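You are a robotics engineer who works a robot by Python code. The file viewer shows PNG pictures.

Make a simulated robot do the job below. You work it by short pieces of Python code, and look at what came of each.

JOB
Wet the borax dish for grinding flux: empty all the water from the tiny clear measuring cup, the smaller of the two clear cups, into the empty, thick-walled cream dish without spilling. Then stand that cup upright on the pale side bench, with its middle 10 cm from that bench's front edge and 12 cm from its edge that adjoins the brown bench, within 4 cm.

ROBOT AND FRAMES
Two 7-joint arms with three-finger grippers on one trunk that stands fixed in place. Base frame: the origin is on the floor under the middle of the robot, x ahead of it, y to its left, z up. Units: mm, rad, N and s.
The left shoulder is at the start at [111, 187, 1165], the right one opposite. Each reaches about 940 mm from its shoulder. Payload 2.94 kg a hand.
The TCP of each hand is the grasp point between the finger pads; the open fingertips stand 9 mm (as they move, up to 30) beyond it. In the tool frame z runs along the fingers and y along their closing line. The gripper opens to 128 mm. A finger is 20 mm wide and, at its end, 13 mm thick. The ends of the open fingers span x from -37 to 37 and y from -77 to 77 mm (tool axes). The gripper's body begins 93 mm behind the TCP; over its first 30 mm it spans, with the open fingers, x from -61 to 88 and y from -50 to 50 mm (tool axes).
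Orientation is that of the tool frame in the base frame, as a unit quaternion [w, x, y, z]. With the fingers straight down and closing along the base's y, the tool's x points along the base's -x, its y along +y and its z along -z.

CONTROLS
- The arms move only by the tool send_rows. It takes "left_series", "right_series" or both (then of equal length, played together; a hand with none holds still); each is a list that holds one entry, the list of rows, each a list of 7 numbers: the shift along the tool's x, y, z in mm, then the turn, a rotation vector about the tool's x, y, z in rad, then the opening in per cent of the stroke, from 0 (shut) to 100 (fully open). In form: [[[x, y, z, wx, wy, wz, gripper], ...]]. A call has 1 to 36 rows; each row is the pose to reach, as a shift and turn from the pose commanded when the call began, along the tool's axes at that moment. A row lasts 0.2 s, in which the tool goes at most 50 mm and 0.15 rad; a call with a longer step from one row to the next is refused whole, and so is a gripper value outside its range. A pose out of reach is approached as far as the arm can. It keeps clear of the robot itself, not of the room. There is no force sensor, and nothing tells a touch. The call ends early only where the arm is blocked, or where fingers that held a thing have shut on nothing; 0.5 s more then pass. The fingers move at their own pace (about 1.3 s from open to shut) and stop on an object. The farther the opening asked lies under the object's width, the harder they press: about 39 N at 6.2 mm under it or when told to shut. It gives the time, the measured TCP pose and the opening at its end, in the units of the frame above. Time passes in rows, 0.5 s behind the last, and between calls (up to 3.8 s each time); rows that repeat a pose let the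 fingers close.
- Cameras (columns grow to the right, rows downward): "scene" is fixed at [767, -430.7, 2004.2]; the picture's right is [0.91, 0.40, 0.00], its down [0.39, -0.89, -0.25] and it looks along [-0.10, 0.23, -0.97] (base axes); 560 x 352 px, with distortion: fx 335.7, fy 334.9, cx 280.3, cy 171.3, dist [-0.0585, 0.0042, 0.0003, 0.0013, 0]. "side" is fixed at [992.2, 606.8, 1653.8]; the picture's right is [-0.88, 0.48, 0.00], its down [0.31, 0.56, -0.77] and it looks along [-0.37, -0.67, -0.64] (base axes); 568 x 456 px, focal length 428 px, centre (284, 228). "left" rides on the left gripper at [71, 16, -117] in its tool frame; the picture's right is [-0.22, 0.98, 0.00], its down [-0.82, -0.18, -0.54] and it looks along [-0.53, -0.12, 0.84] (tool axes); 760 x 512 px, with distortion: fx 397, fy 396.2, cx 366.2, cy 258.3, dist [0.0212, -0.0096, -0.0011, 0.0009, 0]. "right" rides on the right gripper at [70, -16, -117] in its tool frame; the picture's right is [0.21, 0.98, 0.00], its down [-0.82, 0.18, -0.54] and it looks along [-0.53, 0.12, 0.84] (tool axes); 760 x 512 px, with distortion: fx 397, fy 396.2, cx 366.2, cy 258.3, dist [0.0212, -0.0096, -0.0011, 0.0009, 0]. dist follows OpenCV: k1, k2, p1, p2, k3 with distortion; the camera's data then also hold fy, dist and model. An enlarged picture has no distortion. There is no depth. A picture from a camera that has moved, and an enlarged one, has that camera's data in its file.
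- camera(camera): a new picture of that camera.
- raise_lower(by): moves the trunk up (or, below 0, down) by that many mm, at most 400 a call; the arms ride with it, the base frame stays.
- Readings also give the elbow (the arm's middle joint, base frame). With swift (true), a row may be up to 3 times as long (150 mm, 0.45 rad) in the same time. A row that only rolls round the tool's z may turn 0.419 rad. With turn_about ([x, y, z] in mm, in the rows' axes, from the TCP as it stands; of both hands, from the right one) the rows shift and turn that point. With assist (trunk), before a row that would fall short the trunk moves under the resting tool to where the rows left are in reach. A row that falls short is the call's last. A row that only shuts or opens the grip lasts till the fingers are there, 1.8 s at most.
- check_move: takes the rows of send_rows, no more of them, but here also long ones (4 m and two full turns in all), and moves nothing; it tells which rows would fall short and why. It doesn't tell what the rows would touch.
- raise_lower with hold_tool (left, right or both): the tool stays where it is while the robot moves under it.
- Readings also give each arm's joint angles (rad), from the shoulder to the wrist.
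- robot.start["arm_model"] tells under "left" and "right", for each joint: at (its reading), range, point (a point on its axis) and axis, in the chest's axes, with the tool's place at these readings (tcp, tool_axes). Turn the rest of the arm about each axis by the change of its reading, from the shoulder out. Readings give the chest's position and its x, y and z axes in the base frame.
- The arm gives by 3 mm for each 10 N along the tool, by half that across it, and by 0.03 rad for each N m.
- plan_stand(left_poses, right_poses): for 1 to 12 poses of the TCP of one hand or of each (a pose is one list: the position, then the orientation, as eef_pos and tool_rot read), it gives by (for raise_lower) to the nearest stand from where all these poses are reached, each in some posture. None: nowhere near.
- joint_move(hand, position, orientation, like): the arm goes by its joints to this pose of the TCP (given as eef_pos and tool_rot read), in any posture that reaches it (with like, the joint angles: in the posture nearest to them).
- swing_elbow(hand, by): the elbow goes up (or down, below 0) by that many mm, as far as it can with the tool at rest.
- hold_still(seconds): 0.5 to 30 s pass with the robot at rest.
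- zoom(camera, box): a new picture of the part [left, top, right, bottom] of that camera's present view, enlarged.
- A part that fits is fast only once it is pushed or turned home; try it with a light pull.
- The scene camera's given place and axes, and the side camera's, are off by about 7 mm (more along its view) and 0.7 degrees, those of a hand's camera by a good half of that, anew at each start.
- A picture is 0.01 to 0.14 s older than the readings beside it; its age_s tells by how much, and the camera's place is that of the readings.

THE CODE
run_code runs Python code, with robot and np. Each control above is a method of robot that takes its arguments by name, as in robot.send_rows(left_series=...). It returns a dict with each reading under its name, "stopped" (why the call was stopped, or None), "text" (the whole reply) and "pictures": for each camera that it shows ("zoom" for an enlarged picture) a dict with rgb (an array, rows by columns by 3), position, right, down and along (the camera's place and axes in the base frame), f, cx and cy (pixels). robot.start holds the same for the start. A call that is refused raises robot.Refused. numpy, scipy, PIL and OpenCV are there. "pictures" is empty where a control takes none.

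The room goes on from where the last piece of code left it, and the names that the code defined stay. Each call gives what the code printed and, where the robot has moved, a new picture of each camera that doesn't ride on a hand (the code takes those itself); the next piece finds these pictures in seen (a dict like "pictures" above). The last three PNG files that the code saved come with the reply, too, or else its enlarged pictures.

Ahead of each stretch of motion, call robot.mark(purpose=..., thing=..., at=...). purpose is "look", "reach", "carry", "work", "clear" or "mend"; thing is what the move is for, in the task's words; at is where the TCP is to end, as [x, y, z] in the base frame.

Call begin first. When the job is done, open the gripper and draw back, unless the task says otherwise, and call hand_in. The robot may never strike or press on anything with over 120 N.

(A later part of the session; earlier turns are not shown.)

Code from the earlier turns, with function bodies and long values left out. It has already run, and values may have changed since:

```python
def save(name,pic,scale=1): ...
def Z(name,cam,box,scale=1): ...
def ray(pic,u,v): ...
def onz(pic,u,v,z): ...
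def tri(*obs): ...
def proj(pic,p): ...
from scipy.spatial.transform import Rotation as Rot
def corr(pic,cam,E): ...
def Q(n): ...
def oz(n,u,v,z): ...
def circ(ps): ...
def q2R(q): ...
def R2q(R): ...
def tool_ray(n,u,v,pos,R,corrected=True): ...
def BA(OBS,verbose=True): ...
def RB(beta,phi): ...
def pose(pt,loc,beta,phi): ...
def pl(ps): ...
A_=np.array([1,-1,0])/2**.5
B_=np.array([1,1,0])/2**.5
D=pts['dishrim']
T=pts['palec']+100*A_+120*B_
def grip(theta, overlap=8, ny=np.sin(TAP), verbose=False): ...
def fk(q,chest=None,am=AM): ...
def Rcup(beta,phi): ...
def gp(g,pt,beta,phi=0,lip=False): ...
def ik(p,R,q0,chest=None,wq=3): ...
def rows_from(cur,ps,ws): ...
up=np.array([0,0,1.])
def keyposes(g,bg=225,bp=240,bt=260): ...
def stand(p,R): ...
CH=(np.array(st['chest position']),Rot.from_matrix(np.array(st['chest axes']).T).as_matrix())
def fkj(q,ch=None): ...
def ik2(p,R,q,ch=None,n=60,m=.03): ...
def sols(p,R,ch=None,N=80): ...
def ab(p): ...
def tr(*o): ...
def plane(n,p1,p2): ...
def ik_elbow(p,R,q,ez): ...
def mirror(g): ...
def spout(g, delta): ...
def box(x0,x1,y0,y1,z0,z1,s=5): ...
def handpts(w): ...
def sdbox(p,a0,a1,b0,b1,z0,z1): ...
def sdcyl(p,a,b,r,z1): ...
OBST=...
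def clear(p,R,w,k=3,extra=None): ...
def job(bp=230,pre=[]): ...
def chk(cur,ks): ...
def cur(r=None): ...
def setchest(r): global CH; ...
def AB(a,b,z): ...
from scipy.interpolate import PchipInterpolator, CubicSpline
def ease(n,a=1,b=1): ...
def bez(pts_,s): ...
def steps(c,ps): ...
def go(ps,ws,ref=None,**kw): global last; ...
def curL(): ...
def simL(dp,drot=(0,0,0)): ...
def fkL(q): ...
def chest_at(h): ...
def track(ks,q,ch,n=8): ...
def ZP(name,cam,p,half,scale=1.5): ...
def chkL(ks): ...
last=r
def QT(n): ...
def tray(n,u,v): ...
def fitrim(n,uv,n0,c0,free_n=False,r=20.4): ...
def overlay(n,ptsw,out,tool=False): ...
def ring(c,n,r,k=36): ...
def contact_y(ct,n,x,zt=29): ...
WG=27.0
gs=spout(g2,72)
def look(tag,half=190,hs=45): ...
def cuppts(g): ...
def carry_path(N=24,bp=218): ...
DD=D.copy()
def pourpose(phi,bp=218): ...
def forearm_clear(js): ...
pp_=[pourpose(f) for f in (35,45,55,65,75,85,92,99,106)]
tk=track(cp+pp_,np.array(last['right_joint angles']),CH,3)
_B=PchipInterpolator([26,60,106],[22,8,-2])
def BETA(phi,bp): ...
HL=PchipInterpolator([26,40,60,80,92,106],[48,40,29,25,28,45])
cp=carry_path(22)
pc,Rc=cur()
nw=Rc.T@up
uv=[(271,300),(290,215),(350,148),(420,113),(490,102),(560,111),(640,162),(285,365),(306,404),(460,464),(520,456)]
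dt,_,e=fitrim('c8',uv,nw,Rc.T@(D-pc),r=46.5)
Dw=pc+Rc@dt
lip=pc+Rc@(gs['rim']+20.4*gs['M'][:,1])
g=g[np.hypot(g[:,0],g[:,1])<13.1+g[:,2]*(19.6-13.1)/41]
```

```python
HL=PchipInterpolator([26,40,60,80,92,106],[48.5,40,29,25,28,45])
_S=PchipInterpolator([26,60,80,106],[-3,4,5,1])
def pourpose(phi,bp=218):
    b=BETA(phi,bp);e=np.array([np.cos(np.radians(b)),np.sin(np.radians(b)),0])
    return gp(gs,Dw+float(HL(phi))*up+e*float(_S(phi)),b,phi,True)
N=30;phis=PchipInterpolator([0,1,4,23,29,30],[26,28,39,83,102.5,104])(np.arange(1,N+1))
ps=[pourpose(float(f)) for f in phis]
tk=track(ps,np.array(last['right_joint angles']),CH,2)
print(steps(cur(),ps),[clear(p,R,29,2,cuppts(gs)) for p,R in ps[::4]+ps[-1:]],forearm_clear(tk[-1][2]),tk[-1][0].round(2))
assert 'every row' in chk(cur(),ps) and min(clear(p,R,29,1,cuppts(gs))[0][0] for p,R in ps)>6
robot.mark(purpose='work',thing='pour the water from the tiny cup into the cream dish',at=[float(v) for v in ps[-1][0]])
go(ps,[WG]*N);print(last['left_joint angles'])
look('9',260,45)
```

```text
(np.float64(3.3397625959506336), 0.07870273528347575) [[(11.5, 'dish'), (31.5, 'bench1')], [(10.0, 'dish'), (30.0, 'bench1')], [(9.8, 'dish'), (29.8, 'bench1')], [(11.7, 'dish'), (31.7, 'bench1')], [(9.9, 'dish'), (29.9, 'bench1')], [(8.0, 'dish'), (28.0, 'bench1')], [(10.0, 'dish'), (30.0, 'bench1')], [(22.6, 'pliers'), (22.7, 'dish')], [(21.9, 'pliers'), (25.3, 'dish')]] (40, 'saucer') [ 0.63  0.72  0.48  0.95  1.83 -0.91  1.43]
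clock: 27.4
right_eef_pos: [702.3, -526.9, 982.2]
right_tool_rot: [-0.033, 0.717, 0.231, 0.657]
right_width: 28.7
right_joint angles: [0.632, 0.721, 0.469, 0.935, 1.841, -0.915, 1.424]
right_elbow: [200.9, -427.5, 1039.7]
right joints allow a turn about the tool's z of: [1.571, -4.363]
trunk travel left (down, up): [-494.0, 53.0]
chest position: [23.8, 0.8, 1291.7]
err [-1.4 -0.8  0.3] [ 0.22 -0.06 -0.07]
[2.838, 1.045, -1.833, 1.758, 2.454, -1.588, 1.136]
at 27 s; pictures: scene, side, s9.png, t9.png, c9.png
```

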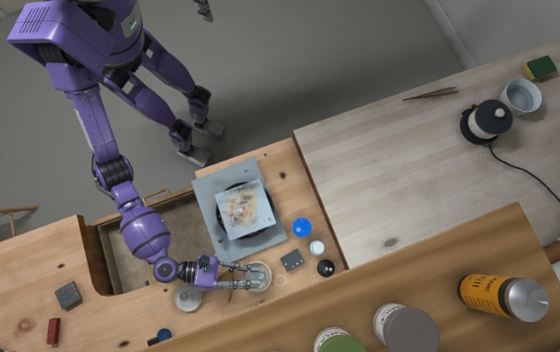

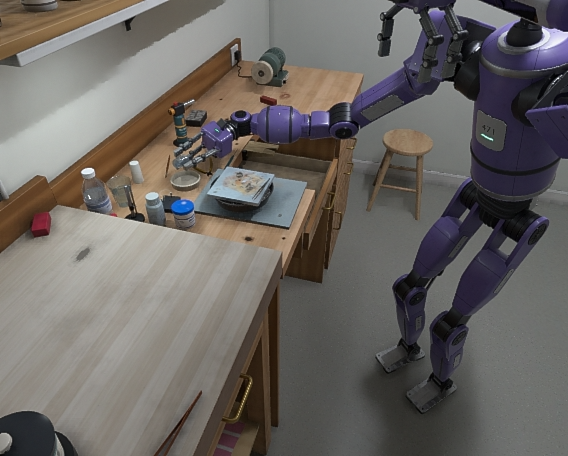

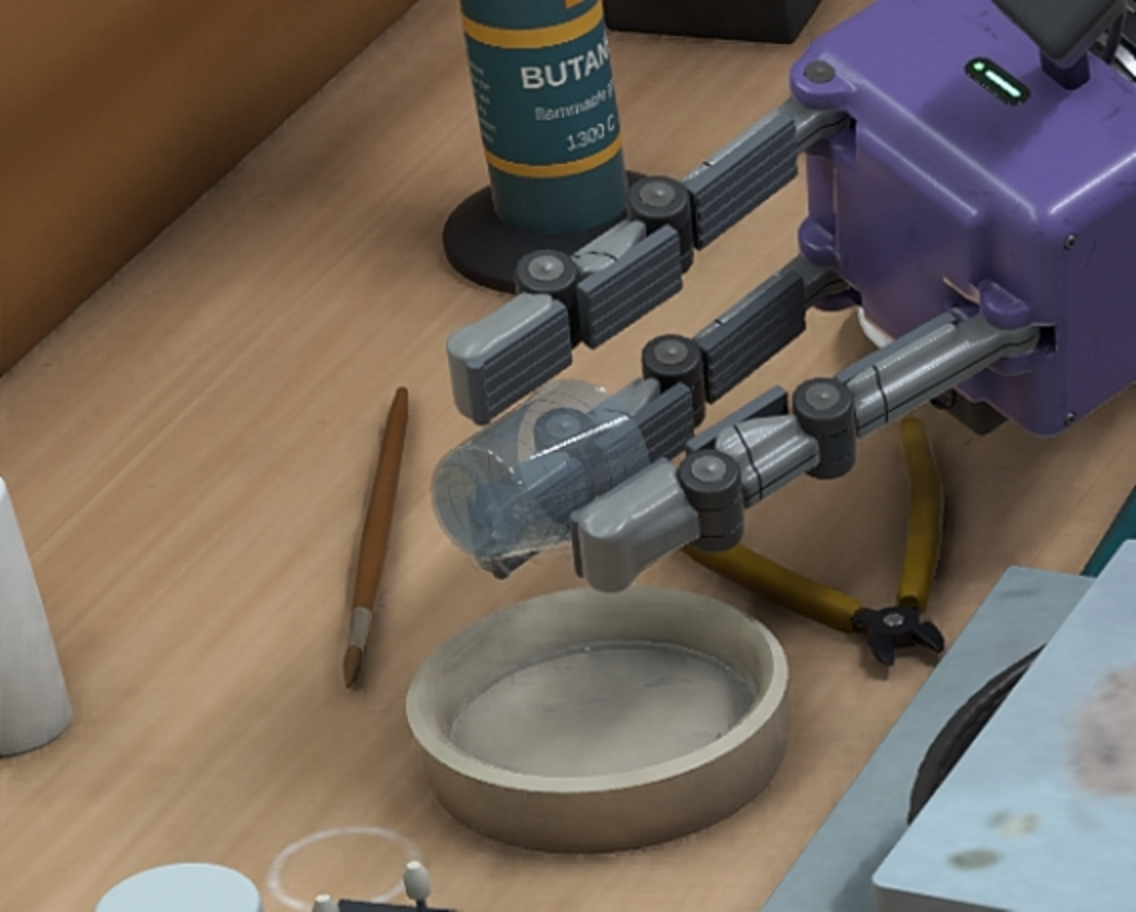

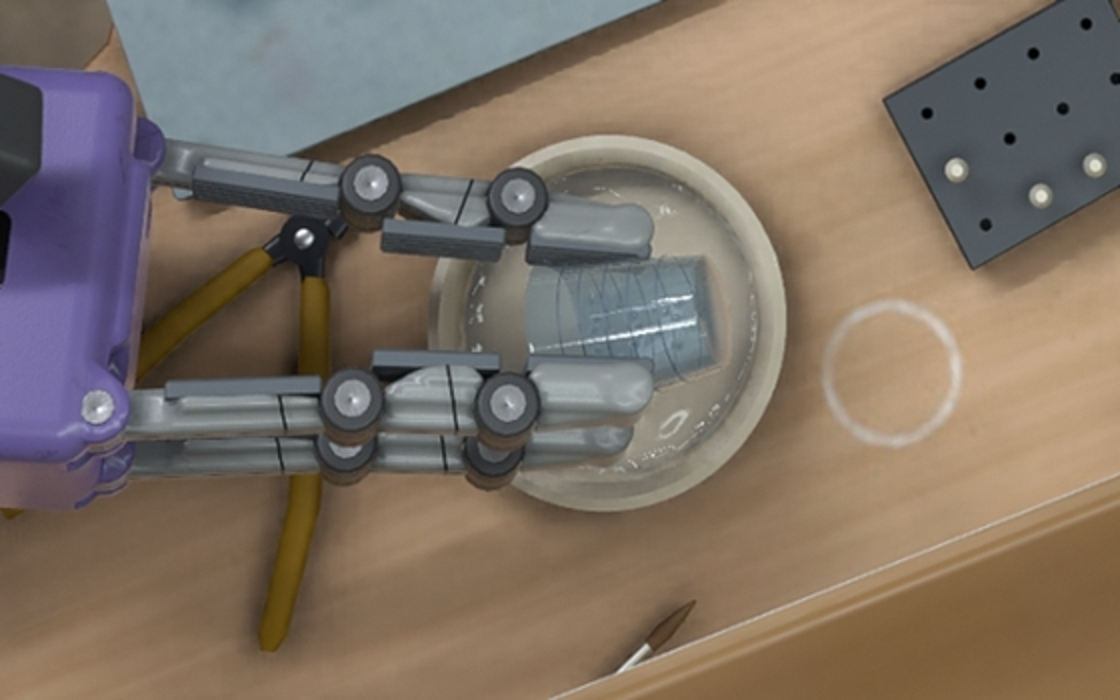

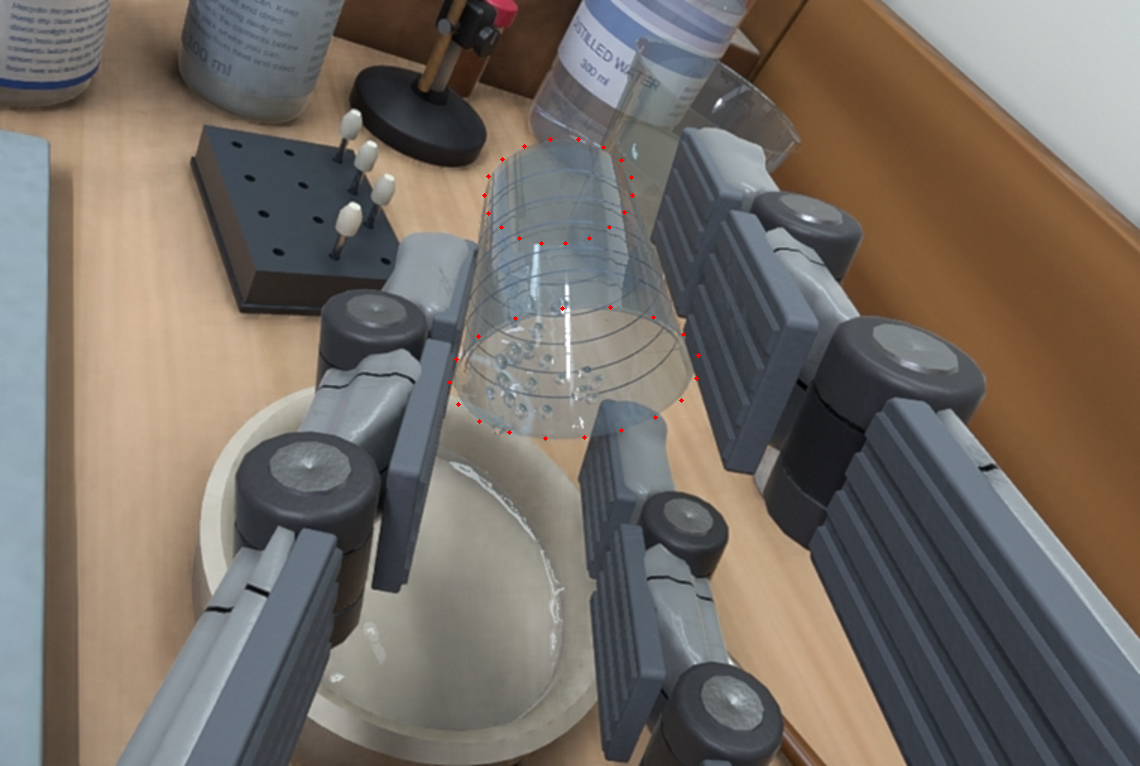

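```python
pc,Rc=cur();c=pc+Rc@(gs['rim']-12*gs['n'])
ZP('c10','right',c,130);ZP('s10','side',c-25*up,28,2)
BT=88
def return_path(N=30,hend=18):
    pc,Rc=cur();lip0=pc+Rc@(gs['rim']+20.4*gs['M'][:,1])
    bT=BT+252
    pe,Re=gp(gs,T+(41+hend)*up,bT,0);lipT=pe+Re@(gs['rim']+20.4*gs['M'][:,1])
    t=[0,.14,.28,.45,.62,.8,1]
    L=np.array([lip0,lip0+[0,2,14],lip0+[-3,14,50],AB(330,-195,1042),AB(225,-65,1052),lipT+[-15,-35,26],lipT])
    b=[216,221,236,270,303,330,bT];f=[104,76,45,16,3,0,0]
    sp=CubicSpline(t,L,bc_type='natural');out=[]
    u=np.arange(1,N+1)/N;a=.18
    ss=np.where(u<a,u*u/(2*a),np.where(u>1-a,(1-a)-(1-u)**2/(2*a),u-a/2))/(1-a)
    for s in ss: out.append(gp(gs,sp(s),float(PchipInterpolator(t,b)(s)),float(PchipInterpolator(t,f)(s)),True))
    return out
rp=return_path(32);print(steps(cur(),rp))
for (p,R),(q,e,js) in zip(rp,track(rp,np.array(last['right_joint angles']),CH,2)): print(ab(p+R@gs['rim']).round(),q.round(2),round(np.linalg.norm(js[5]-js[1])),clear(p,R,29,2,cuppts(gs)),forearm_clear(js))
p,R=rp[-1];print(chk(cur(),rp+[(p-18*up,R),(p-18*up-60*R[:,2],R)]))
```

```text
(np.float64(41.325920380543586), 0.18679723219239708)
[ 397. -278.  980.] [ 0.62  0.73  0.46  0.95  1.83 -0.9   1.44] 651 [(23.6, 'pliers'), (25.7, 'dish')] (43, 'saucer')
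[ 397. -277.  981.] [ 0.62  0.74  0.44  0.98  1.8  -0.89  1.48] 648 [(26.1, 'dish'), (28.2, 'pliers')] (51, 'saucer')
[ 397. -276.  982.] [ 0.61  0.77  0.4   1.    1.76 -0.88  1.55] 644 [(26.8, 'dish'), (35.9, 'pliers')] (63, 'saucer')
[ 397. -274.  984.] [ 0.61  0.82  0.34  1.03  1.7  -0.87  1.64] 640 [(28.2, 'dish'), (47.1, 'pliers')] (80, 'pin')
[ 397. -271.  987.] [ 0.63  0.88  0.27  1.05  1.62 -0.89  1.74] 637 [(30.6, 'dish'), (50.6, 'bench1')] (100, 'torch')
[ 397. -268.  991.] [ 0.67  0.94  0.18  1.06  1.54 -0.94  1.84] 635 [(35.2, 'dish'), (55.2, 'bench1')] (102, 'torch')
[ 396. -266.  997.] [ 0.73  1.01  0.08  1.06  1.46 -1.01  1.91] 635 [(42.5, 'dish'), (56.7, 'burs')] (114, 'torch')
[ 394. -263. 1005.] [ 0.82  1.06 -0.02  1.04  1.4  -1.12  1.93] 639 [(52.4, 'dish'), (60.0, 'burs')] (132, 'torch')
[ 390. -259. 1014.] [ 0.93  1.09 -0.12  1.    1.33 -1.23  1.92] 644 [(58.2, 'dish'), (63.7, 'burs')] (120, 'shelf')
[ 384. -253. 1023.] [ 1.03  1.09 -0.22  0.98  1.27 -1.33  1.88] 647 [(63.6, 'dish'), (66.3, 'burs')] (99, 'shelf')
[ 375. -244. 1030.] [ 1.12  1.09 -0.31  0.97  1.21 -1.41  1.82] 648 [(66.9, 'burs'), (69.0, 'dish')] (87, 'shelf')
[ 363. -230. 1037.] [ 1.18  1.07 -0.39  0.99  1.15 -1.48  1.75] 646 [(66.0, 'burs'), (75.3, 'dish')] (86, 'shelf')
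[ 348. -214. 1041.] [ 1.22  1.06 -0.46  1.05  1.1  -1.53  1.68] 638 [(66.9, 'burs'), (68.9, 'pan')] (96, 'shelf')
[ 330. -195. 1045.] [ 1.24  1.05 -0.52  1.13  1.06 -1.56  1.62] 625 [(60.0, 'board'), (63.3, 'pan')] (115, 'shelf')
[ 309. -174. 1049.] [ 1.26  1.04 -0.56  1.21  1.03 -1.57  1.57] 611 [(50.4, 'board'), (56.8, 'blue')] (140, 'shelf')
[ 286. -151. 1051.] [ 1.26  1.03 -0.6   1.3   1.   -1.58  1.52] 595 [(45.5, 'board'), (49.1, 'blue')] (168, 'shelf')
[ 261. -125. 1052.] [ 1.28  1.01 -0.64  1.38  0.97 -1.58  1.48] 580 [(48.2, 'blue'), (50.4, 'board')] (199, 'shelf')
[ 235.  -97. 1053.] [ 1.29  0.98 -0.67  1.44  0.94 -1.58  1.43] 569 [(54.9, 'blue'), (67.5, 'board')] (202, 'tweez')
[ 209.  -66. 1053.] [ 1.32  0.94 -0.71  1.46  0.93 -1.56  1.38] 563 [(73.6, 'blue'), (73.9, 'pale')] (198, 'tweez')
[ 184.  -32. 1053.] [ 1.35  0.89 -0.74  1.46  0.91 -1.54  1.32] 563 [(55.5, 'pale'), (101.0, 'blue')] (194, 'tweez')
[ 161.    3. 1051.] [ 1.38  0.83 -0.77  1.43  0.91 -1.51  1.25] 569 [(51.2, 'pale'), (109.2, 'bench1')] (191, 'tweez')
[ 141.   37. 1050.] [ 1.42  0.77 -0.79  1.39  0.91 -1.48  1.17] 578 [(49.4, 'pale'), (109.9, 'bench1')] (189, 'tweez')
[ 124.   67. 1047.] [ 1.45  0.71 -0.81  1.33  0.91 -1.44  1.09] 590 [(46.9, 'pale'), (117.4, 'bench1')] (188, 'tweez')
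[ 112.   91. 1044.] [ 1.47  0.66 -0.83  1.27  0.92 -1.41  1.03] 601 [(43.6, 'pale'), (127.2, 'bench1')] (189, 'tweez')
[ 103.  107. 1040.] [ 1.49  0.63 -0.84  1.22  0.93 -1.38  0.98] 610 [(39.5, 'pale'), (134.6, 'bench1')] (190, 'tweez')
[  99.  116. 1035.] [ 1.49  0.61 -0.84  1.19  0.94 -1.36  0.92] 615 [(34.9, 'pale'), (137.9, 'bench1')] (190, 'tweez')
[  98.  120. 1030.] [ 1.49  0.6  -0.84  1.17  0.95 -1.34  0.88] 619 [(30.0, 'pale'), (137.7, 'bench1')] (189, 'tweez')
[  98.  121. 1026.] [ 1.49  0.6  -0.84  1.16  0.96 -1.32  0.85] 620 [(25.8, 'pale'), (135.8, 'bench1')] (188, 'tweez')
[  99.  121. 1022.] [ 1.48  0.6  -0.84  1.16  0.96 -1.31  0.84] 621 [(22.4, 'pale'), (133.6, 'bench1')] (186, 'tweez')
[  99.  120. 1020.] [ 1.48  0.6  -0.85  1.15  0.96 -1.31  0.83] 621 [(20.0, 'pale'), (131.8, 'bench1')] (185, 'tweez')
[ 100.  120. 1019.] [ 1.48  0.6  -0.85  1.15  0.96 -1.3   0.83] 621 [(18.5, 'pale'), (130.7, 'bench1')] (184, 'tweez')
[ 100.  120. 1018.] [ 1.48  0.6  -0.85  1.15  0.96 -1.3   0.83] 621 [(18.0, 'pale'), (130.4, 'bench1')] (184, 'tweez')
every row is in reach
at 27 s; pictures: scene, side, c10.png, s10.png
```

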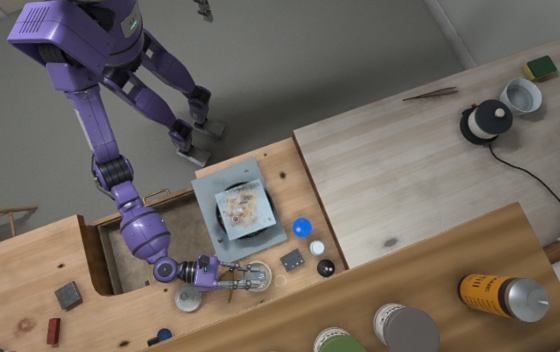

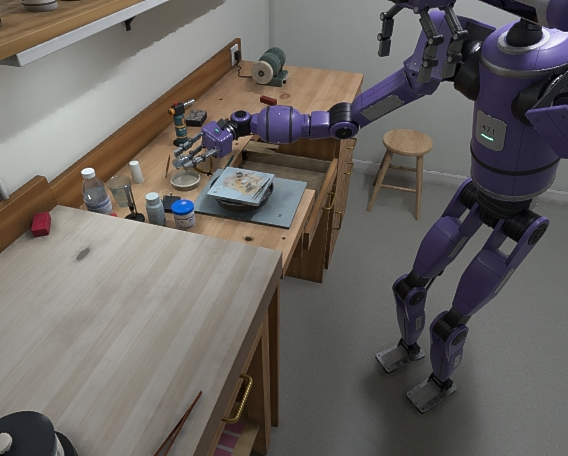

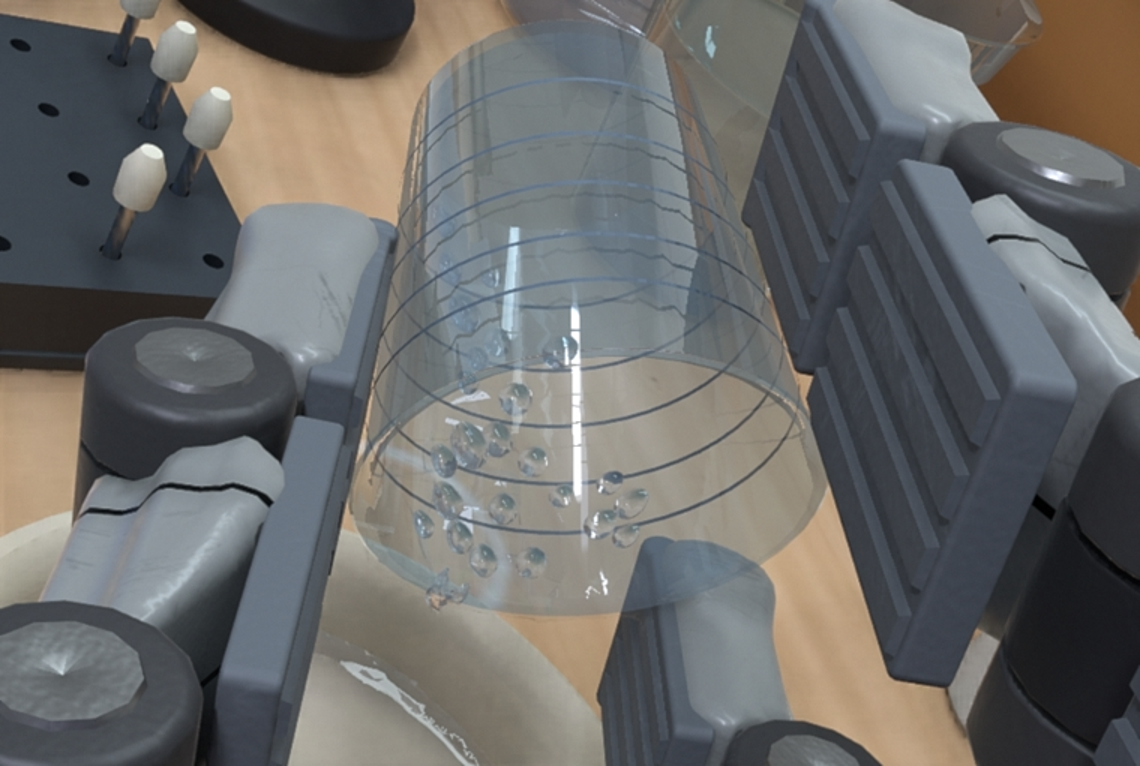

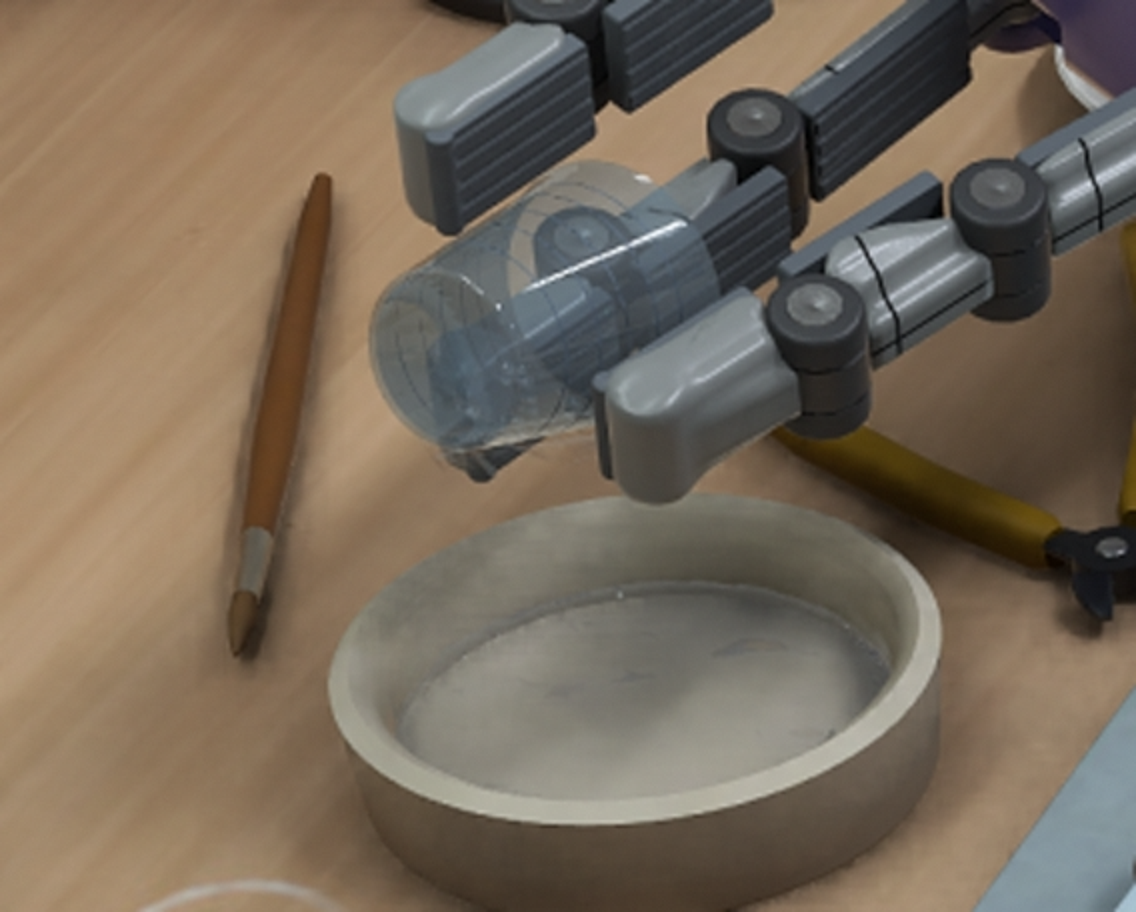

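```python
r=robot.hold_still(seconds=1.5);last=r;print(r['clock'],r['stopped'],r['right_width'])
ZP('c11','right',c,130)
```

```text
28.9 None 28.7
at 29 s; pictures: scene, side, c11.png
```

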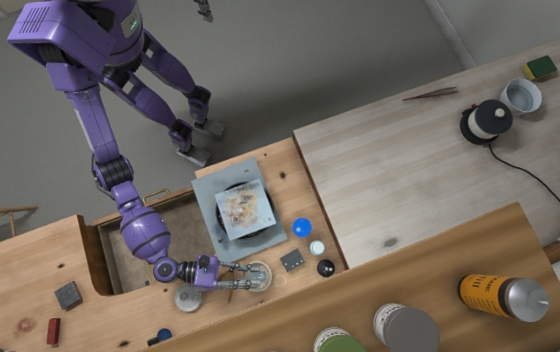

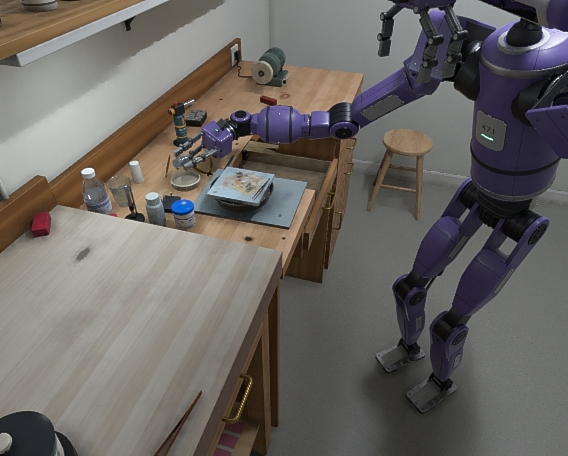

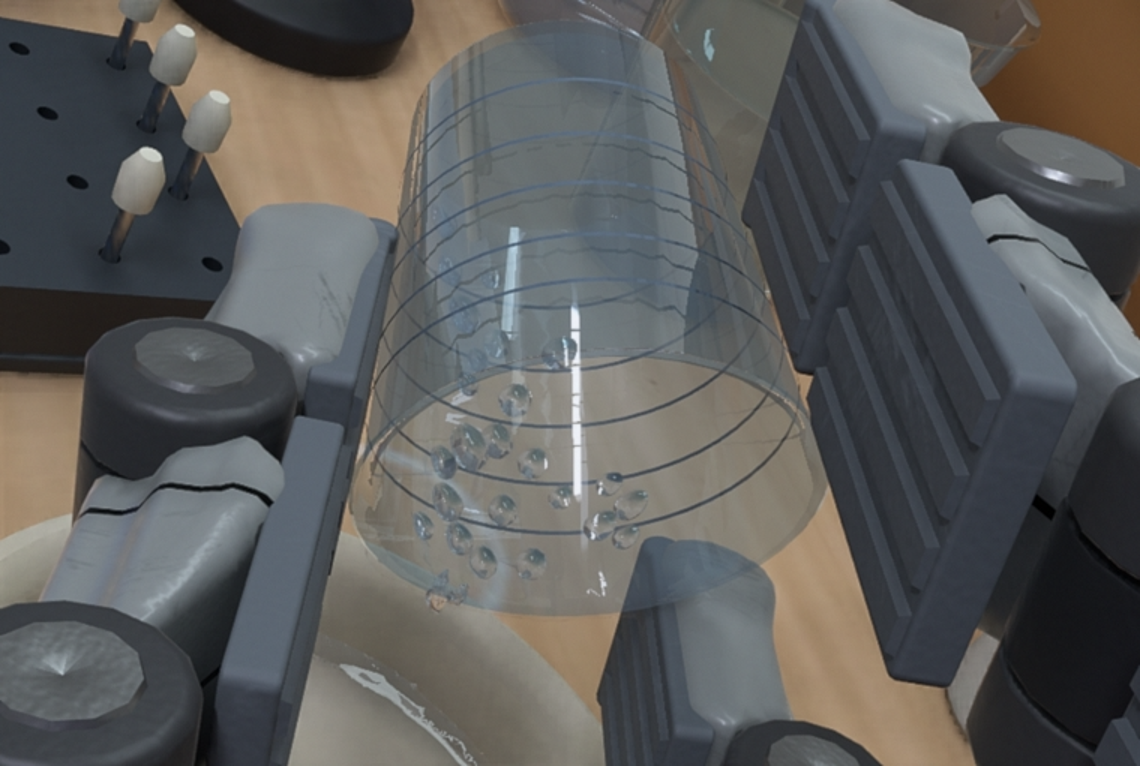

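```python
dense=[cur()]+return_path(400,15)
cost=np.r_[0,np.cumsum([np.hypot(np.linalg.norm(b[0]-a[0])/42,Rot.from_matrix(a[1].T@b[1]).magnitude()/.135) for a,b in zip(dense[:-1],dense[1:])])]
N=31;u=np.arange(1,N+1)/N;a=.16
ss=np.where(u<a,u*u/(2*a),np.where(u>1-a,(1-a)-(1-u)**2/(2*a),u-a/2))/(1-a)
rp=[dense[min(400,int(np.searchsorted(cost,s*cost[-1]-1e-9)))] for s in ss]
sp_=steps(cur(),rp);print(cost[-1],sp_,min(clear(p,R,29,1,cuppts(gs))[0] for p,R in rp))
assert sp_[0]<48 and sp_[1]<.147 and 'every row' in chk(cur(),rp)
robot.mark(purpose='carry',thing='tiny clear measuring cup, to the pale side bench',at=[float(v) for v in rp[-1][0]-15*up])
go(rp,[WG]*N);print(last['left_joint angles'])
look('12',330,75)
```

```text
27.868969559276596 (np.float64(36.03217656936866), 0.14805663359774623) (15.0, 'pale')
Traceback (most recent call last):
  File "code52", line 8, in <module>
    assert sp_[0]<48 and sp_[1]<.147 and 'every row' in chk(cur(),rp)
           ^^^^^^^^^^^^^^^^^^^^^^^^^^^^^^^^^^^^^^^^^^^^^^^^^^^^^^^^^^
AssertionError
at 29 s; pictures: none, as the robot has not moved
```

```python
N=33;u=np.arange(1,N+1)/N;a=.16
ss=np.where(u<a,u*u/(2*a),np.where(u>1-a,(1-a)-(1-u)**2/(2*a),u-a/2))/(1-a)
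rp=[dense[min(400,int(np.searchsorted(cost,s*cost[-1]-1e-9)))] for s in ss]
sp_=steps(cur(),rp);print(cost[-1],sp_,min(clear(p,R,29,1,cuppts(gs))[0] for p,R in rp))
assert sp_[0]<48 and sp_[1]<.149 and 'every row' in chk(cur(),rp)
robot.mark(purpose='carry',thing='tiny clear measuring cup, to the pale side bench',at=[float(v) for v in rp[-1][0]-15*up])
go(rp,[WG]*N);print(last['left_joint angles'])
look('12',330,75)
```

```text
27.868969559276596 (np.float64(33.055587888671624), 0.14366032065218384) (15.0, 'pale')
clock: 35.7
right_eef_pos: [780.8, -41.8, 1020.3]
right_tool_rot: [0.22, 0.034, 0.973, 0.069]
right_width: 28.7
right_joint angles: [1.478, 0.592, -0.846, 1.141, 0.949, -1.3, 0.827]
right_elbow: [412.0, -273.3, 1197.9]
right joints allow a turn about the tool's z of: [3.142, -1.92]
trunk travel left (down, up): [-494.0, 53.0]
chest position: [23.2, 0.4, 1291.0]
err [ 2.1  0.9 -1.9] [-0.24  0.01 -0.07]
[2.854, 1.042, -1.85, 1.756, 2.463, -1.583, 1.127]
at 36 s; pictures: scene, side, s12.png, t12.png, c12.png
```

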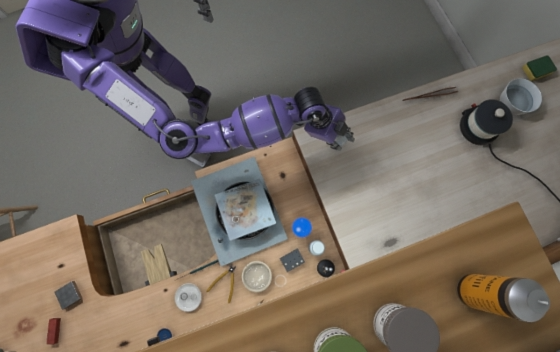

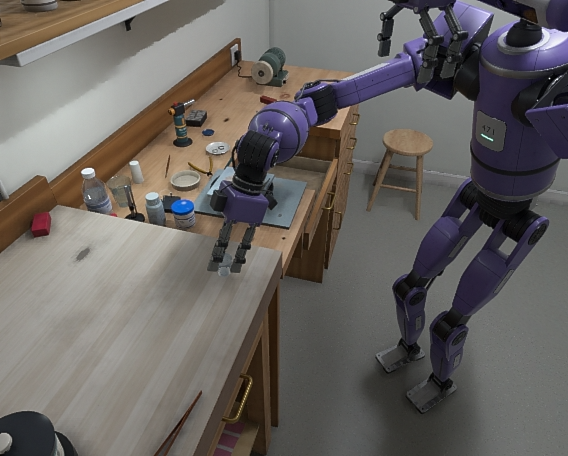

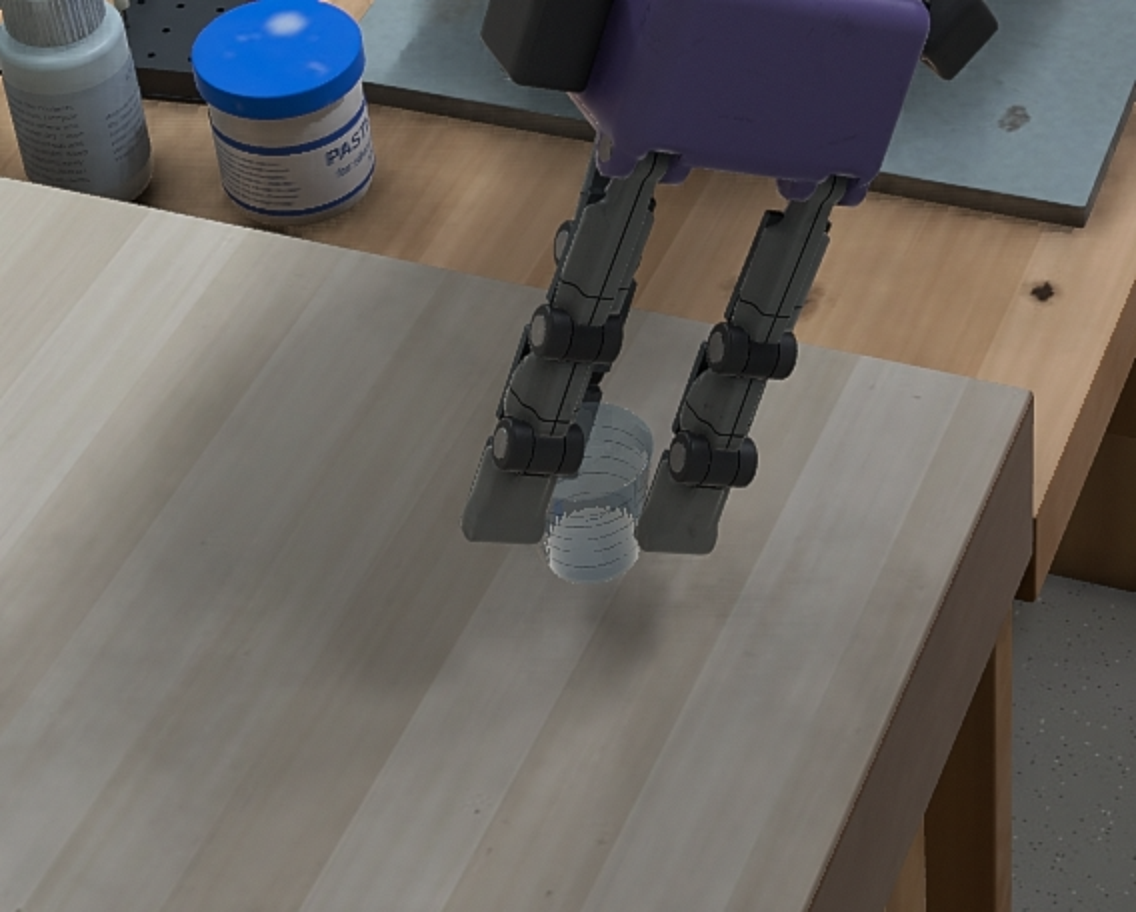

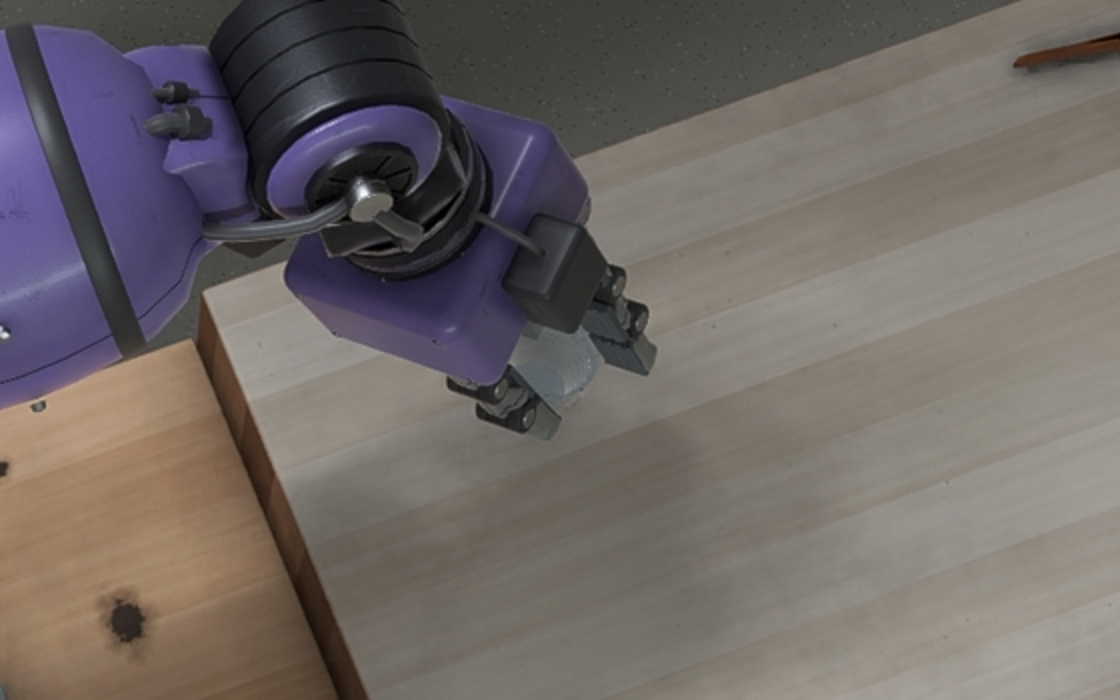

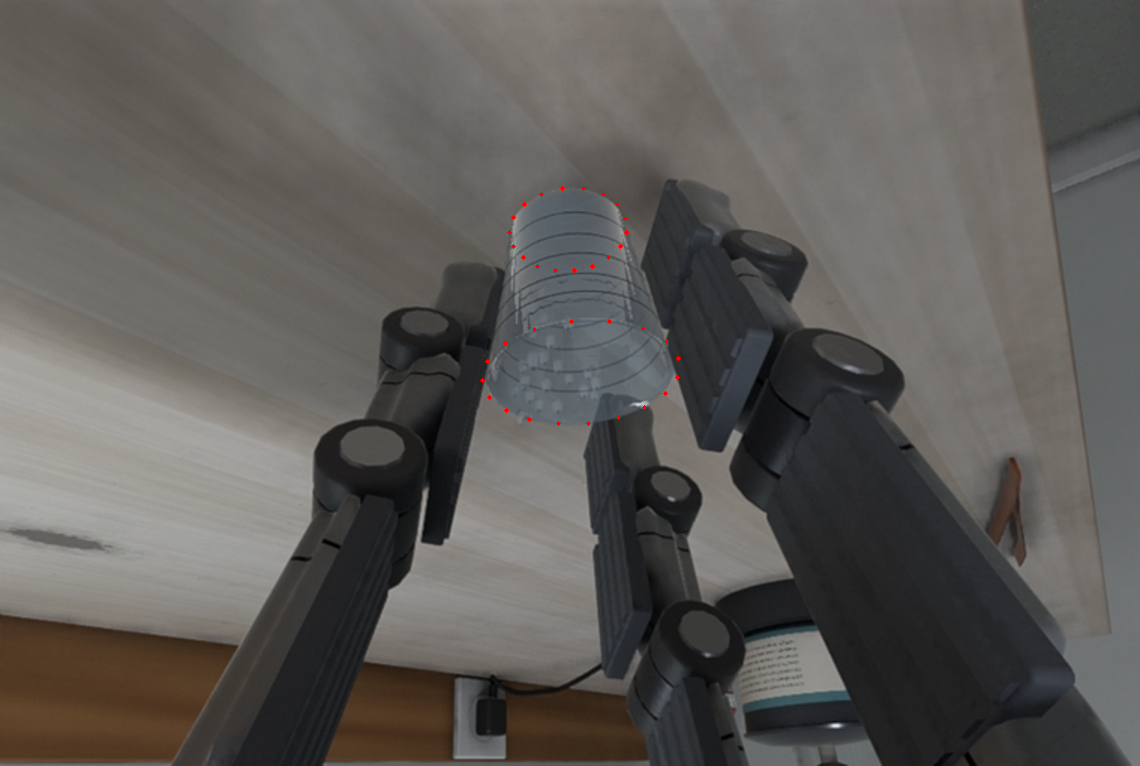

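```python
pc,Rc=cur()
print('marks',tr(('s12',888,397),('t12',261,344)),tr(('s12',478,811),('t12',835,325)),tr(('s12',1031,393),('t12',203,291)),tr(('s12',203,542),('t12',706,683)))
# knuckle cap coordinates in the tool frame from the hand camera plus spacing from the fixed cameras
kn=[tr(('s9',546,267),('t9',508,403))[0],tr(('s9',660,192),('t9',352,399))[0],tr(('s9',709,467),('t9',519,196))[0],tr(('s9',823,395),('t9',371,184))[0]]
print(np.linalg.norm(kn[0]-kn[1]),np.sqrt(np.linalg.norm(kn[0]-kn[2])**2-27**2)/2,np.sqrt(np.linalg.norm(kn[1]-kn[3])**2-27**2)/2)
ky=np.sqrt(np.linalg.norm(kn[0]-kn[2])**2-27**2)/2
K=[]
for u,v in ((914,142),(1070,336),(748,562)):
    o,d=tray('c7',u,v);K.append(o+d*(ky-o[1])/d[1]);print(K[-1].round(1))
for (a,b),k in zip(((('s12',501,445),('t12',642,319)),(('s12',538,332),('t12',619,281))),K[:2]):
    p,e=tr(a,b);off=p-(pc+Rc@(k*[-1,1,1]));basep=pc+off+Rc@(gs['rim']-41*gs['n']);print(e,'offset',off.round(1),'cup base',ab(basep).round(1))
print('tilt',np.degrees(np.arccos((Rc@gs['n'])[2])))
overlay('s12',np.r_[ring(pc+Rc@gs['rim'],up,20.4,16),ring(pc+Rc@gs['rim']-41*up,up,14,16)]+off,'o1')
overlay('t12',np.r_[ring(pc+Rc@gs['rim'],up,20.4,16),ring(pc+Rc@gs['rim']-41*up,up,14,16)]+off,'o2')
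```

```text
marks (array([667.6, -66.3, 962.8]), [4.4, 4.4]) (array([870. ,  43.4, 985.8]), [20.7, 20.7]) (array([629.3, -51.2, 958.6]), [0.3, 0.3]) (array([ 889.6, -121.4,  950.4]), [11.8, 11.8])
36.12339961852974 26.7238189636137 27.63702227085983
[37.9 26.7 -2.5]
[ 39.4  26.7 -42.1]
[-15.7  26.7  -3. ]
[0.6, 0.6] offset [-4.4  0.   1.8] cup base [ 97.8 118.9 974. ]
[1.0, 1.0] offset [-4.   2.  -1.8] cup base [ 96.7 120.6 970.4]
tilt 0.2413787896824727
at 36 s; pictures: o1.png, o2.png
```

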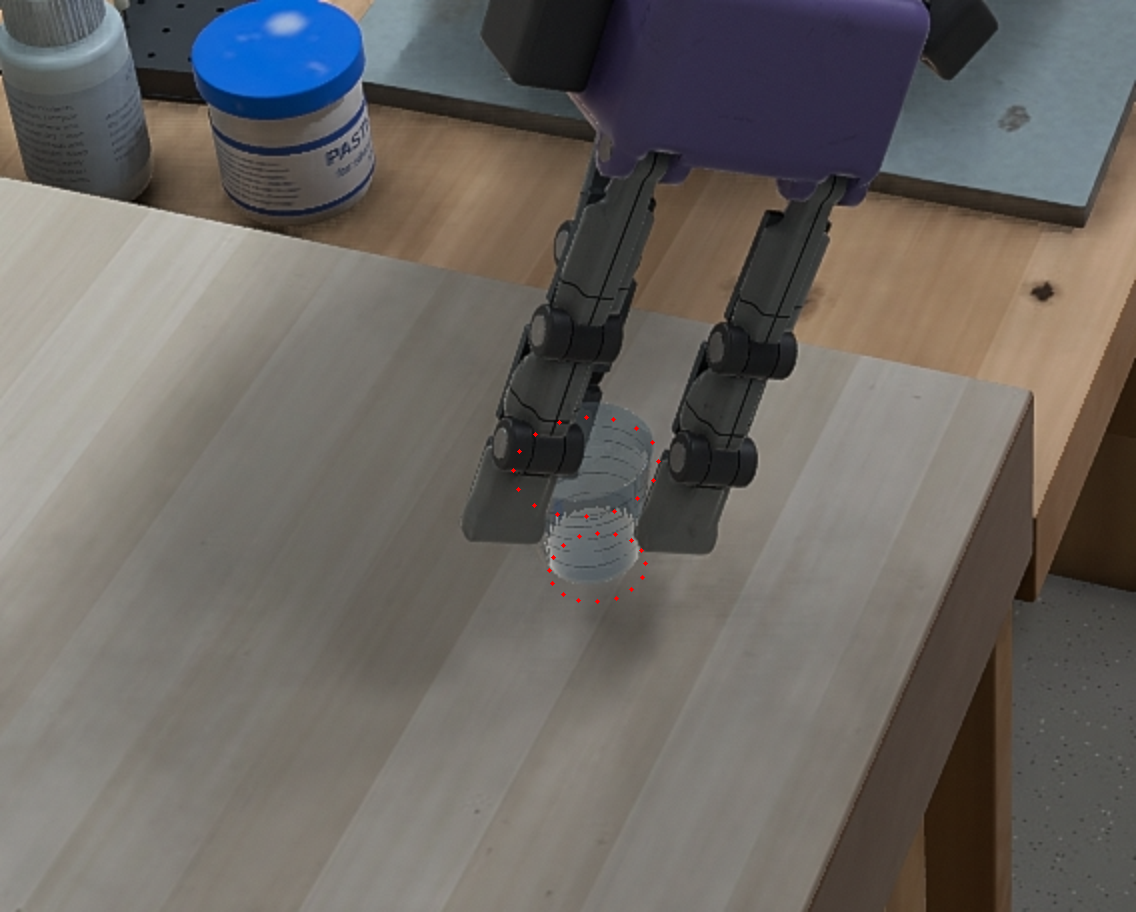

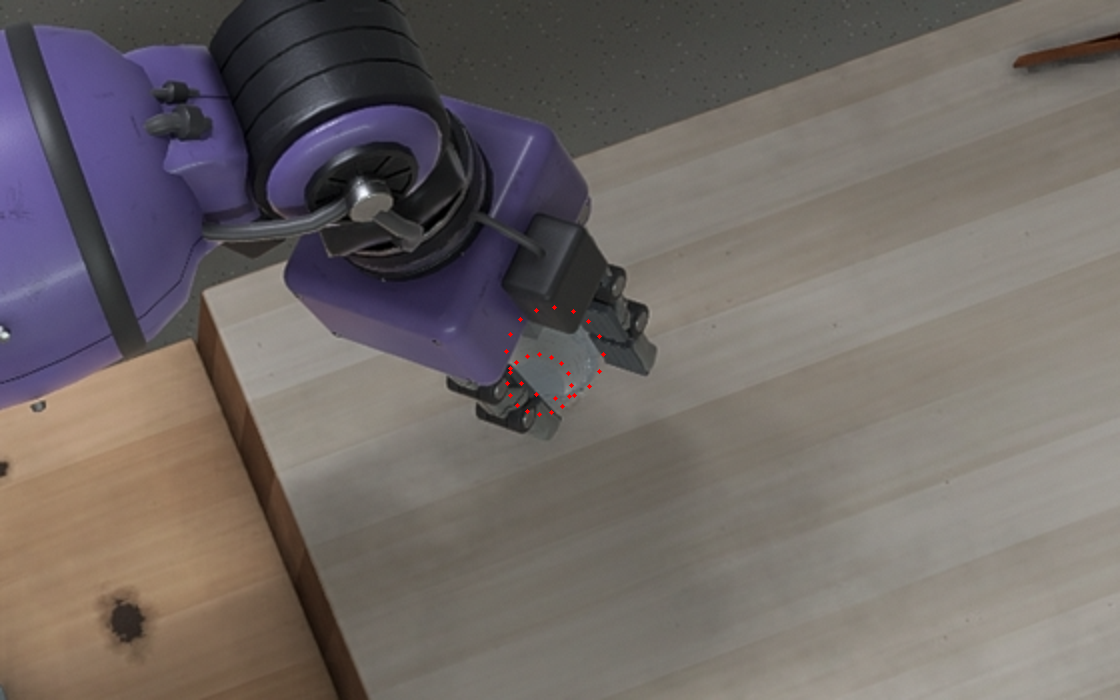

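```python
pc,Rc=cur();d=-15.8*up+2*A_+1*B_
ps=[(pc+np.r_[d[:2]*min(1,2*s),d[2]*s],Rc) for s in (.25,.62,.88,1.)]
robot.mark(purpose='carry',thing='tiny clear measuring cup, to the pale side bench',at=[float(v) for v in ps[-1][0]])
go(ps,[WG]*4)
look('13',230,35)
```

```text
clock: 36.7
right_eef_pos: [780.1, -43.2, 1007.2]
right_tool_rot: [0.22, 0.034, 0.972, 0.069]
right_width: 28.7
right_joint angles: [1.463, 0.583, -0.85, 1.122, 0.939, -1.276, 0.817]
right_elbow: [409.7, -273.7, 1190.0]
right joints allow a turn about the tool's z of: [3.142, -2.269]
trunk travel left (down, up): [-494.0, 53.0]
chest position: [22.7, 0.2, 1291.2]
err [-2.8 -0.7  2.7] [ 0.01 -0.03 -0.  ]
at 37 s; pictures: scene, side, s13.png, t13.png, c13.png
```

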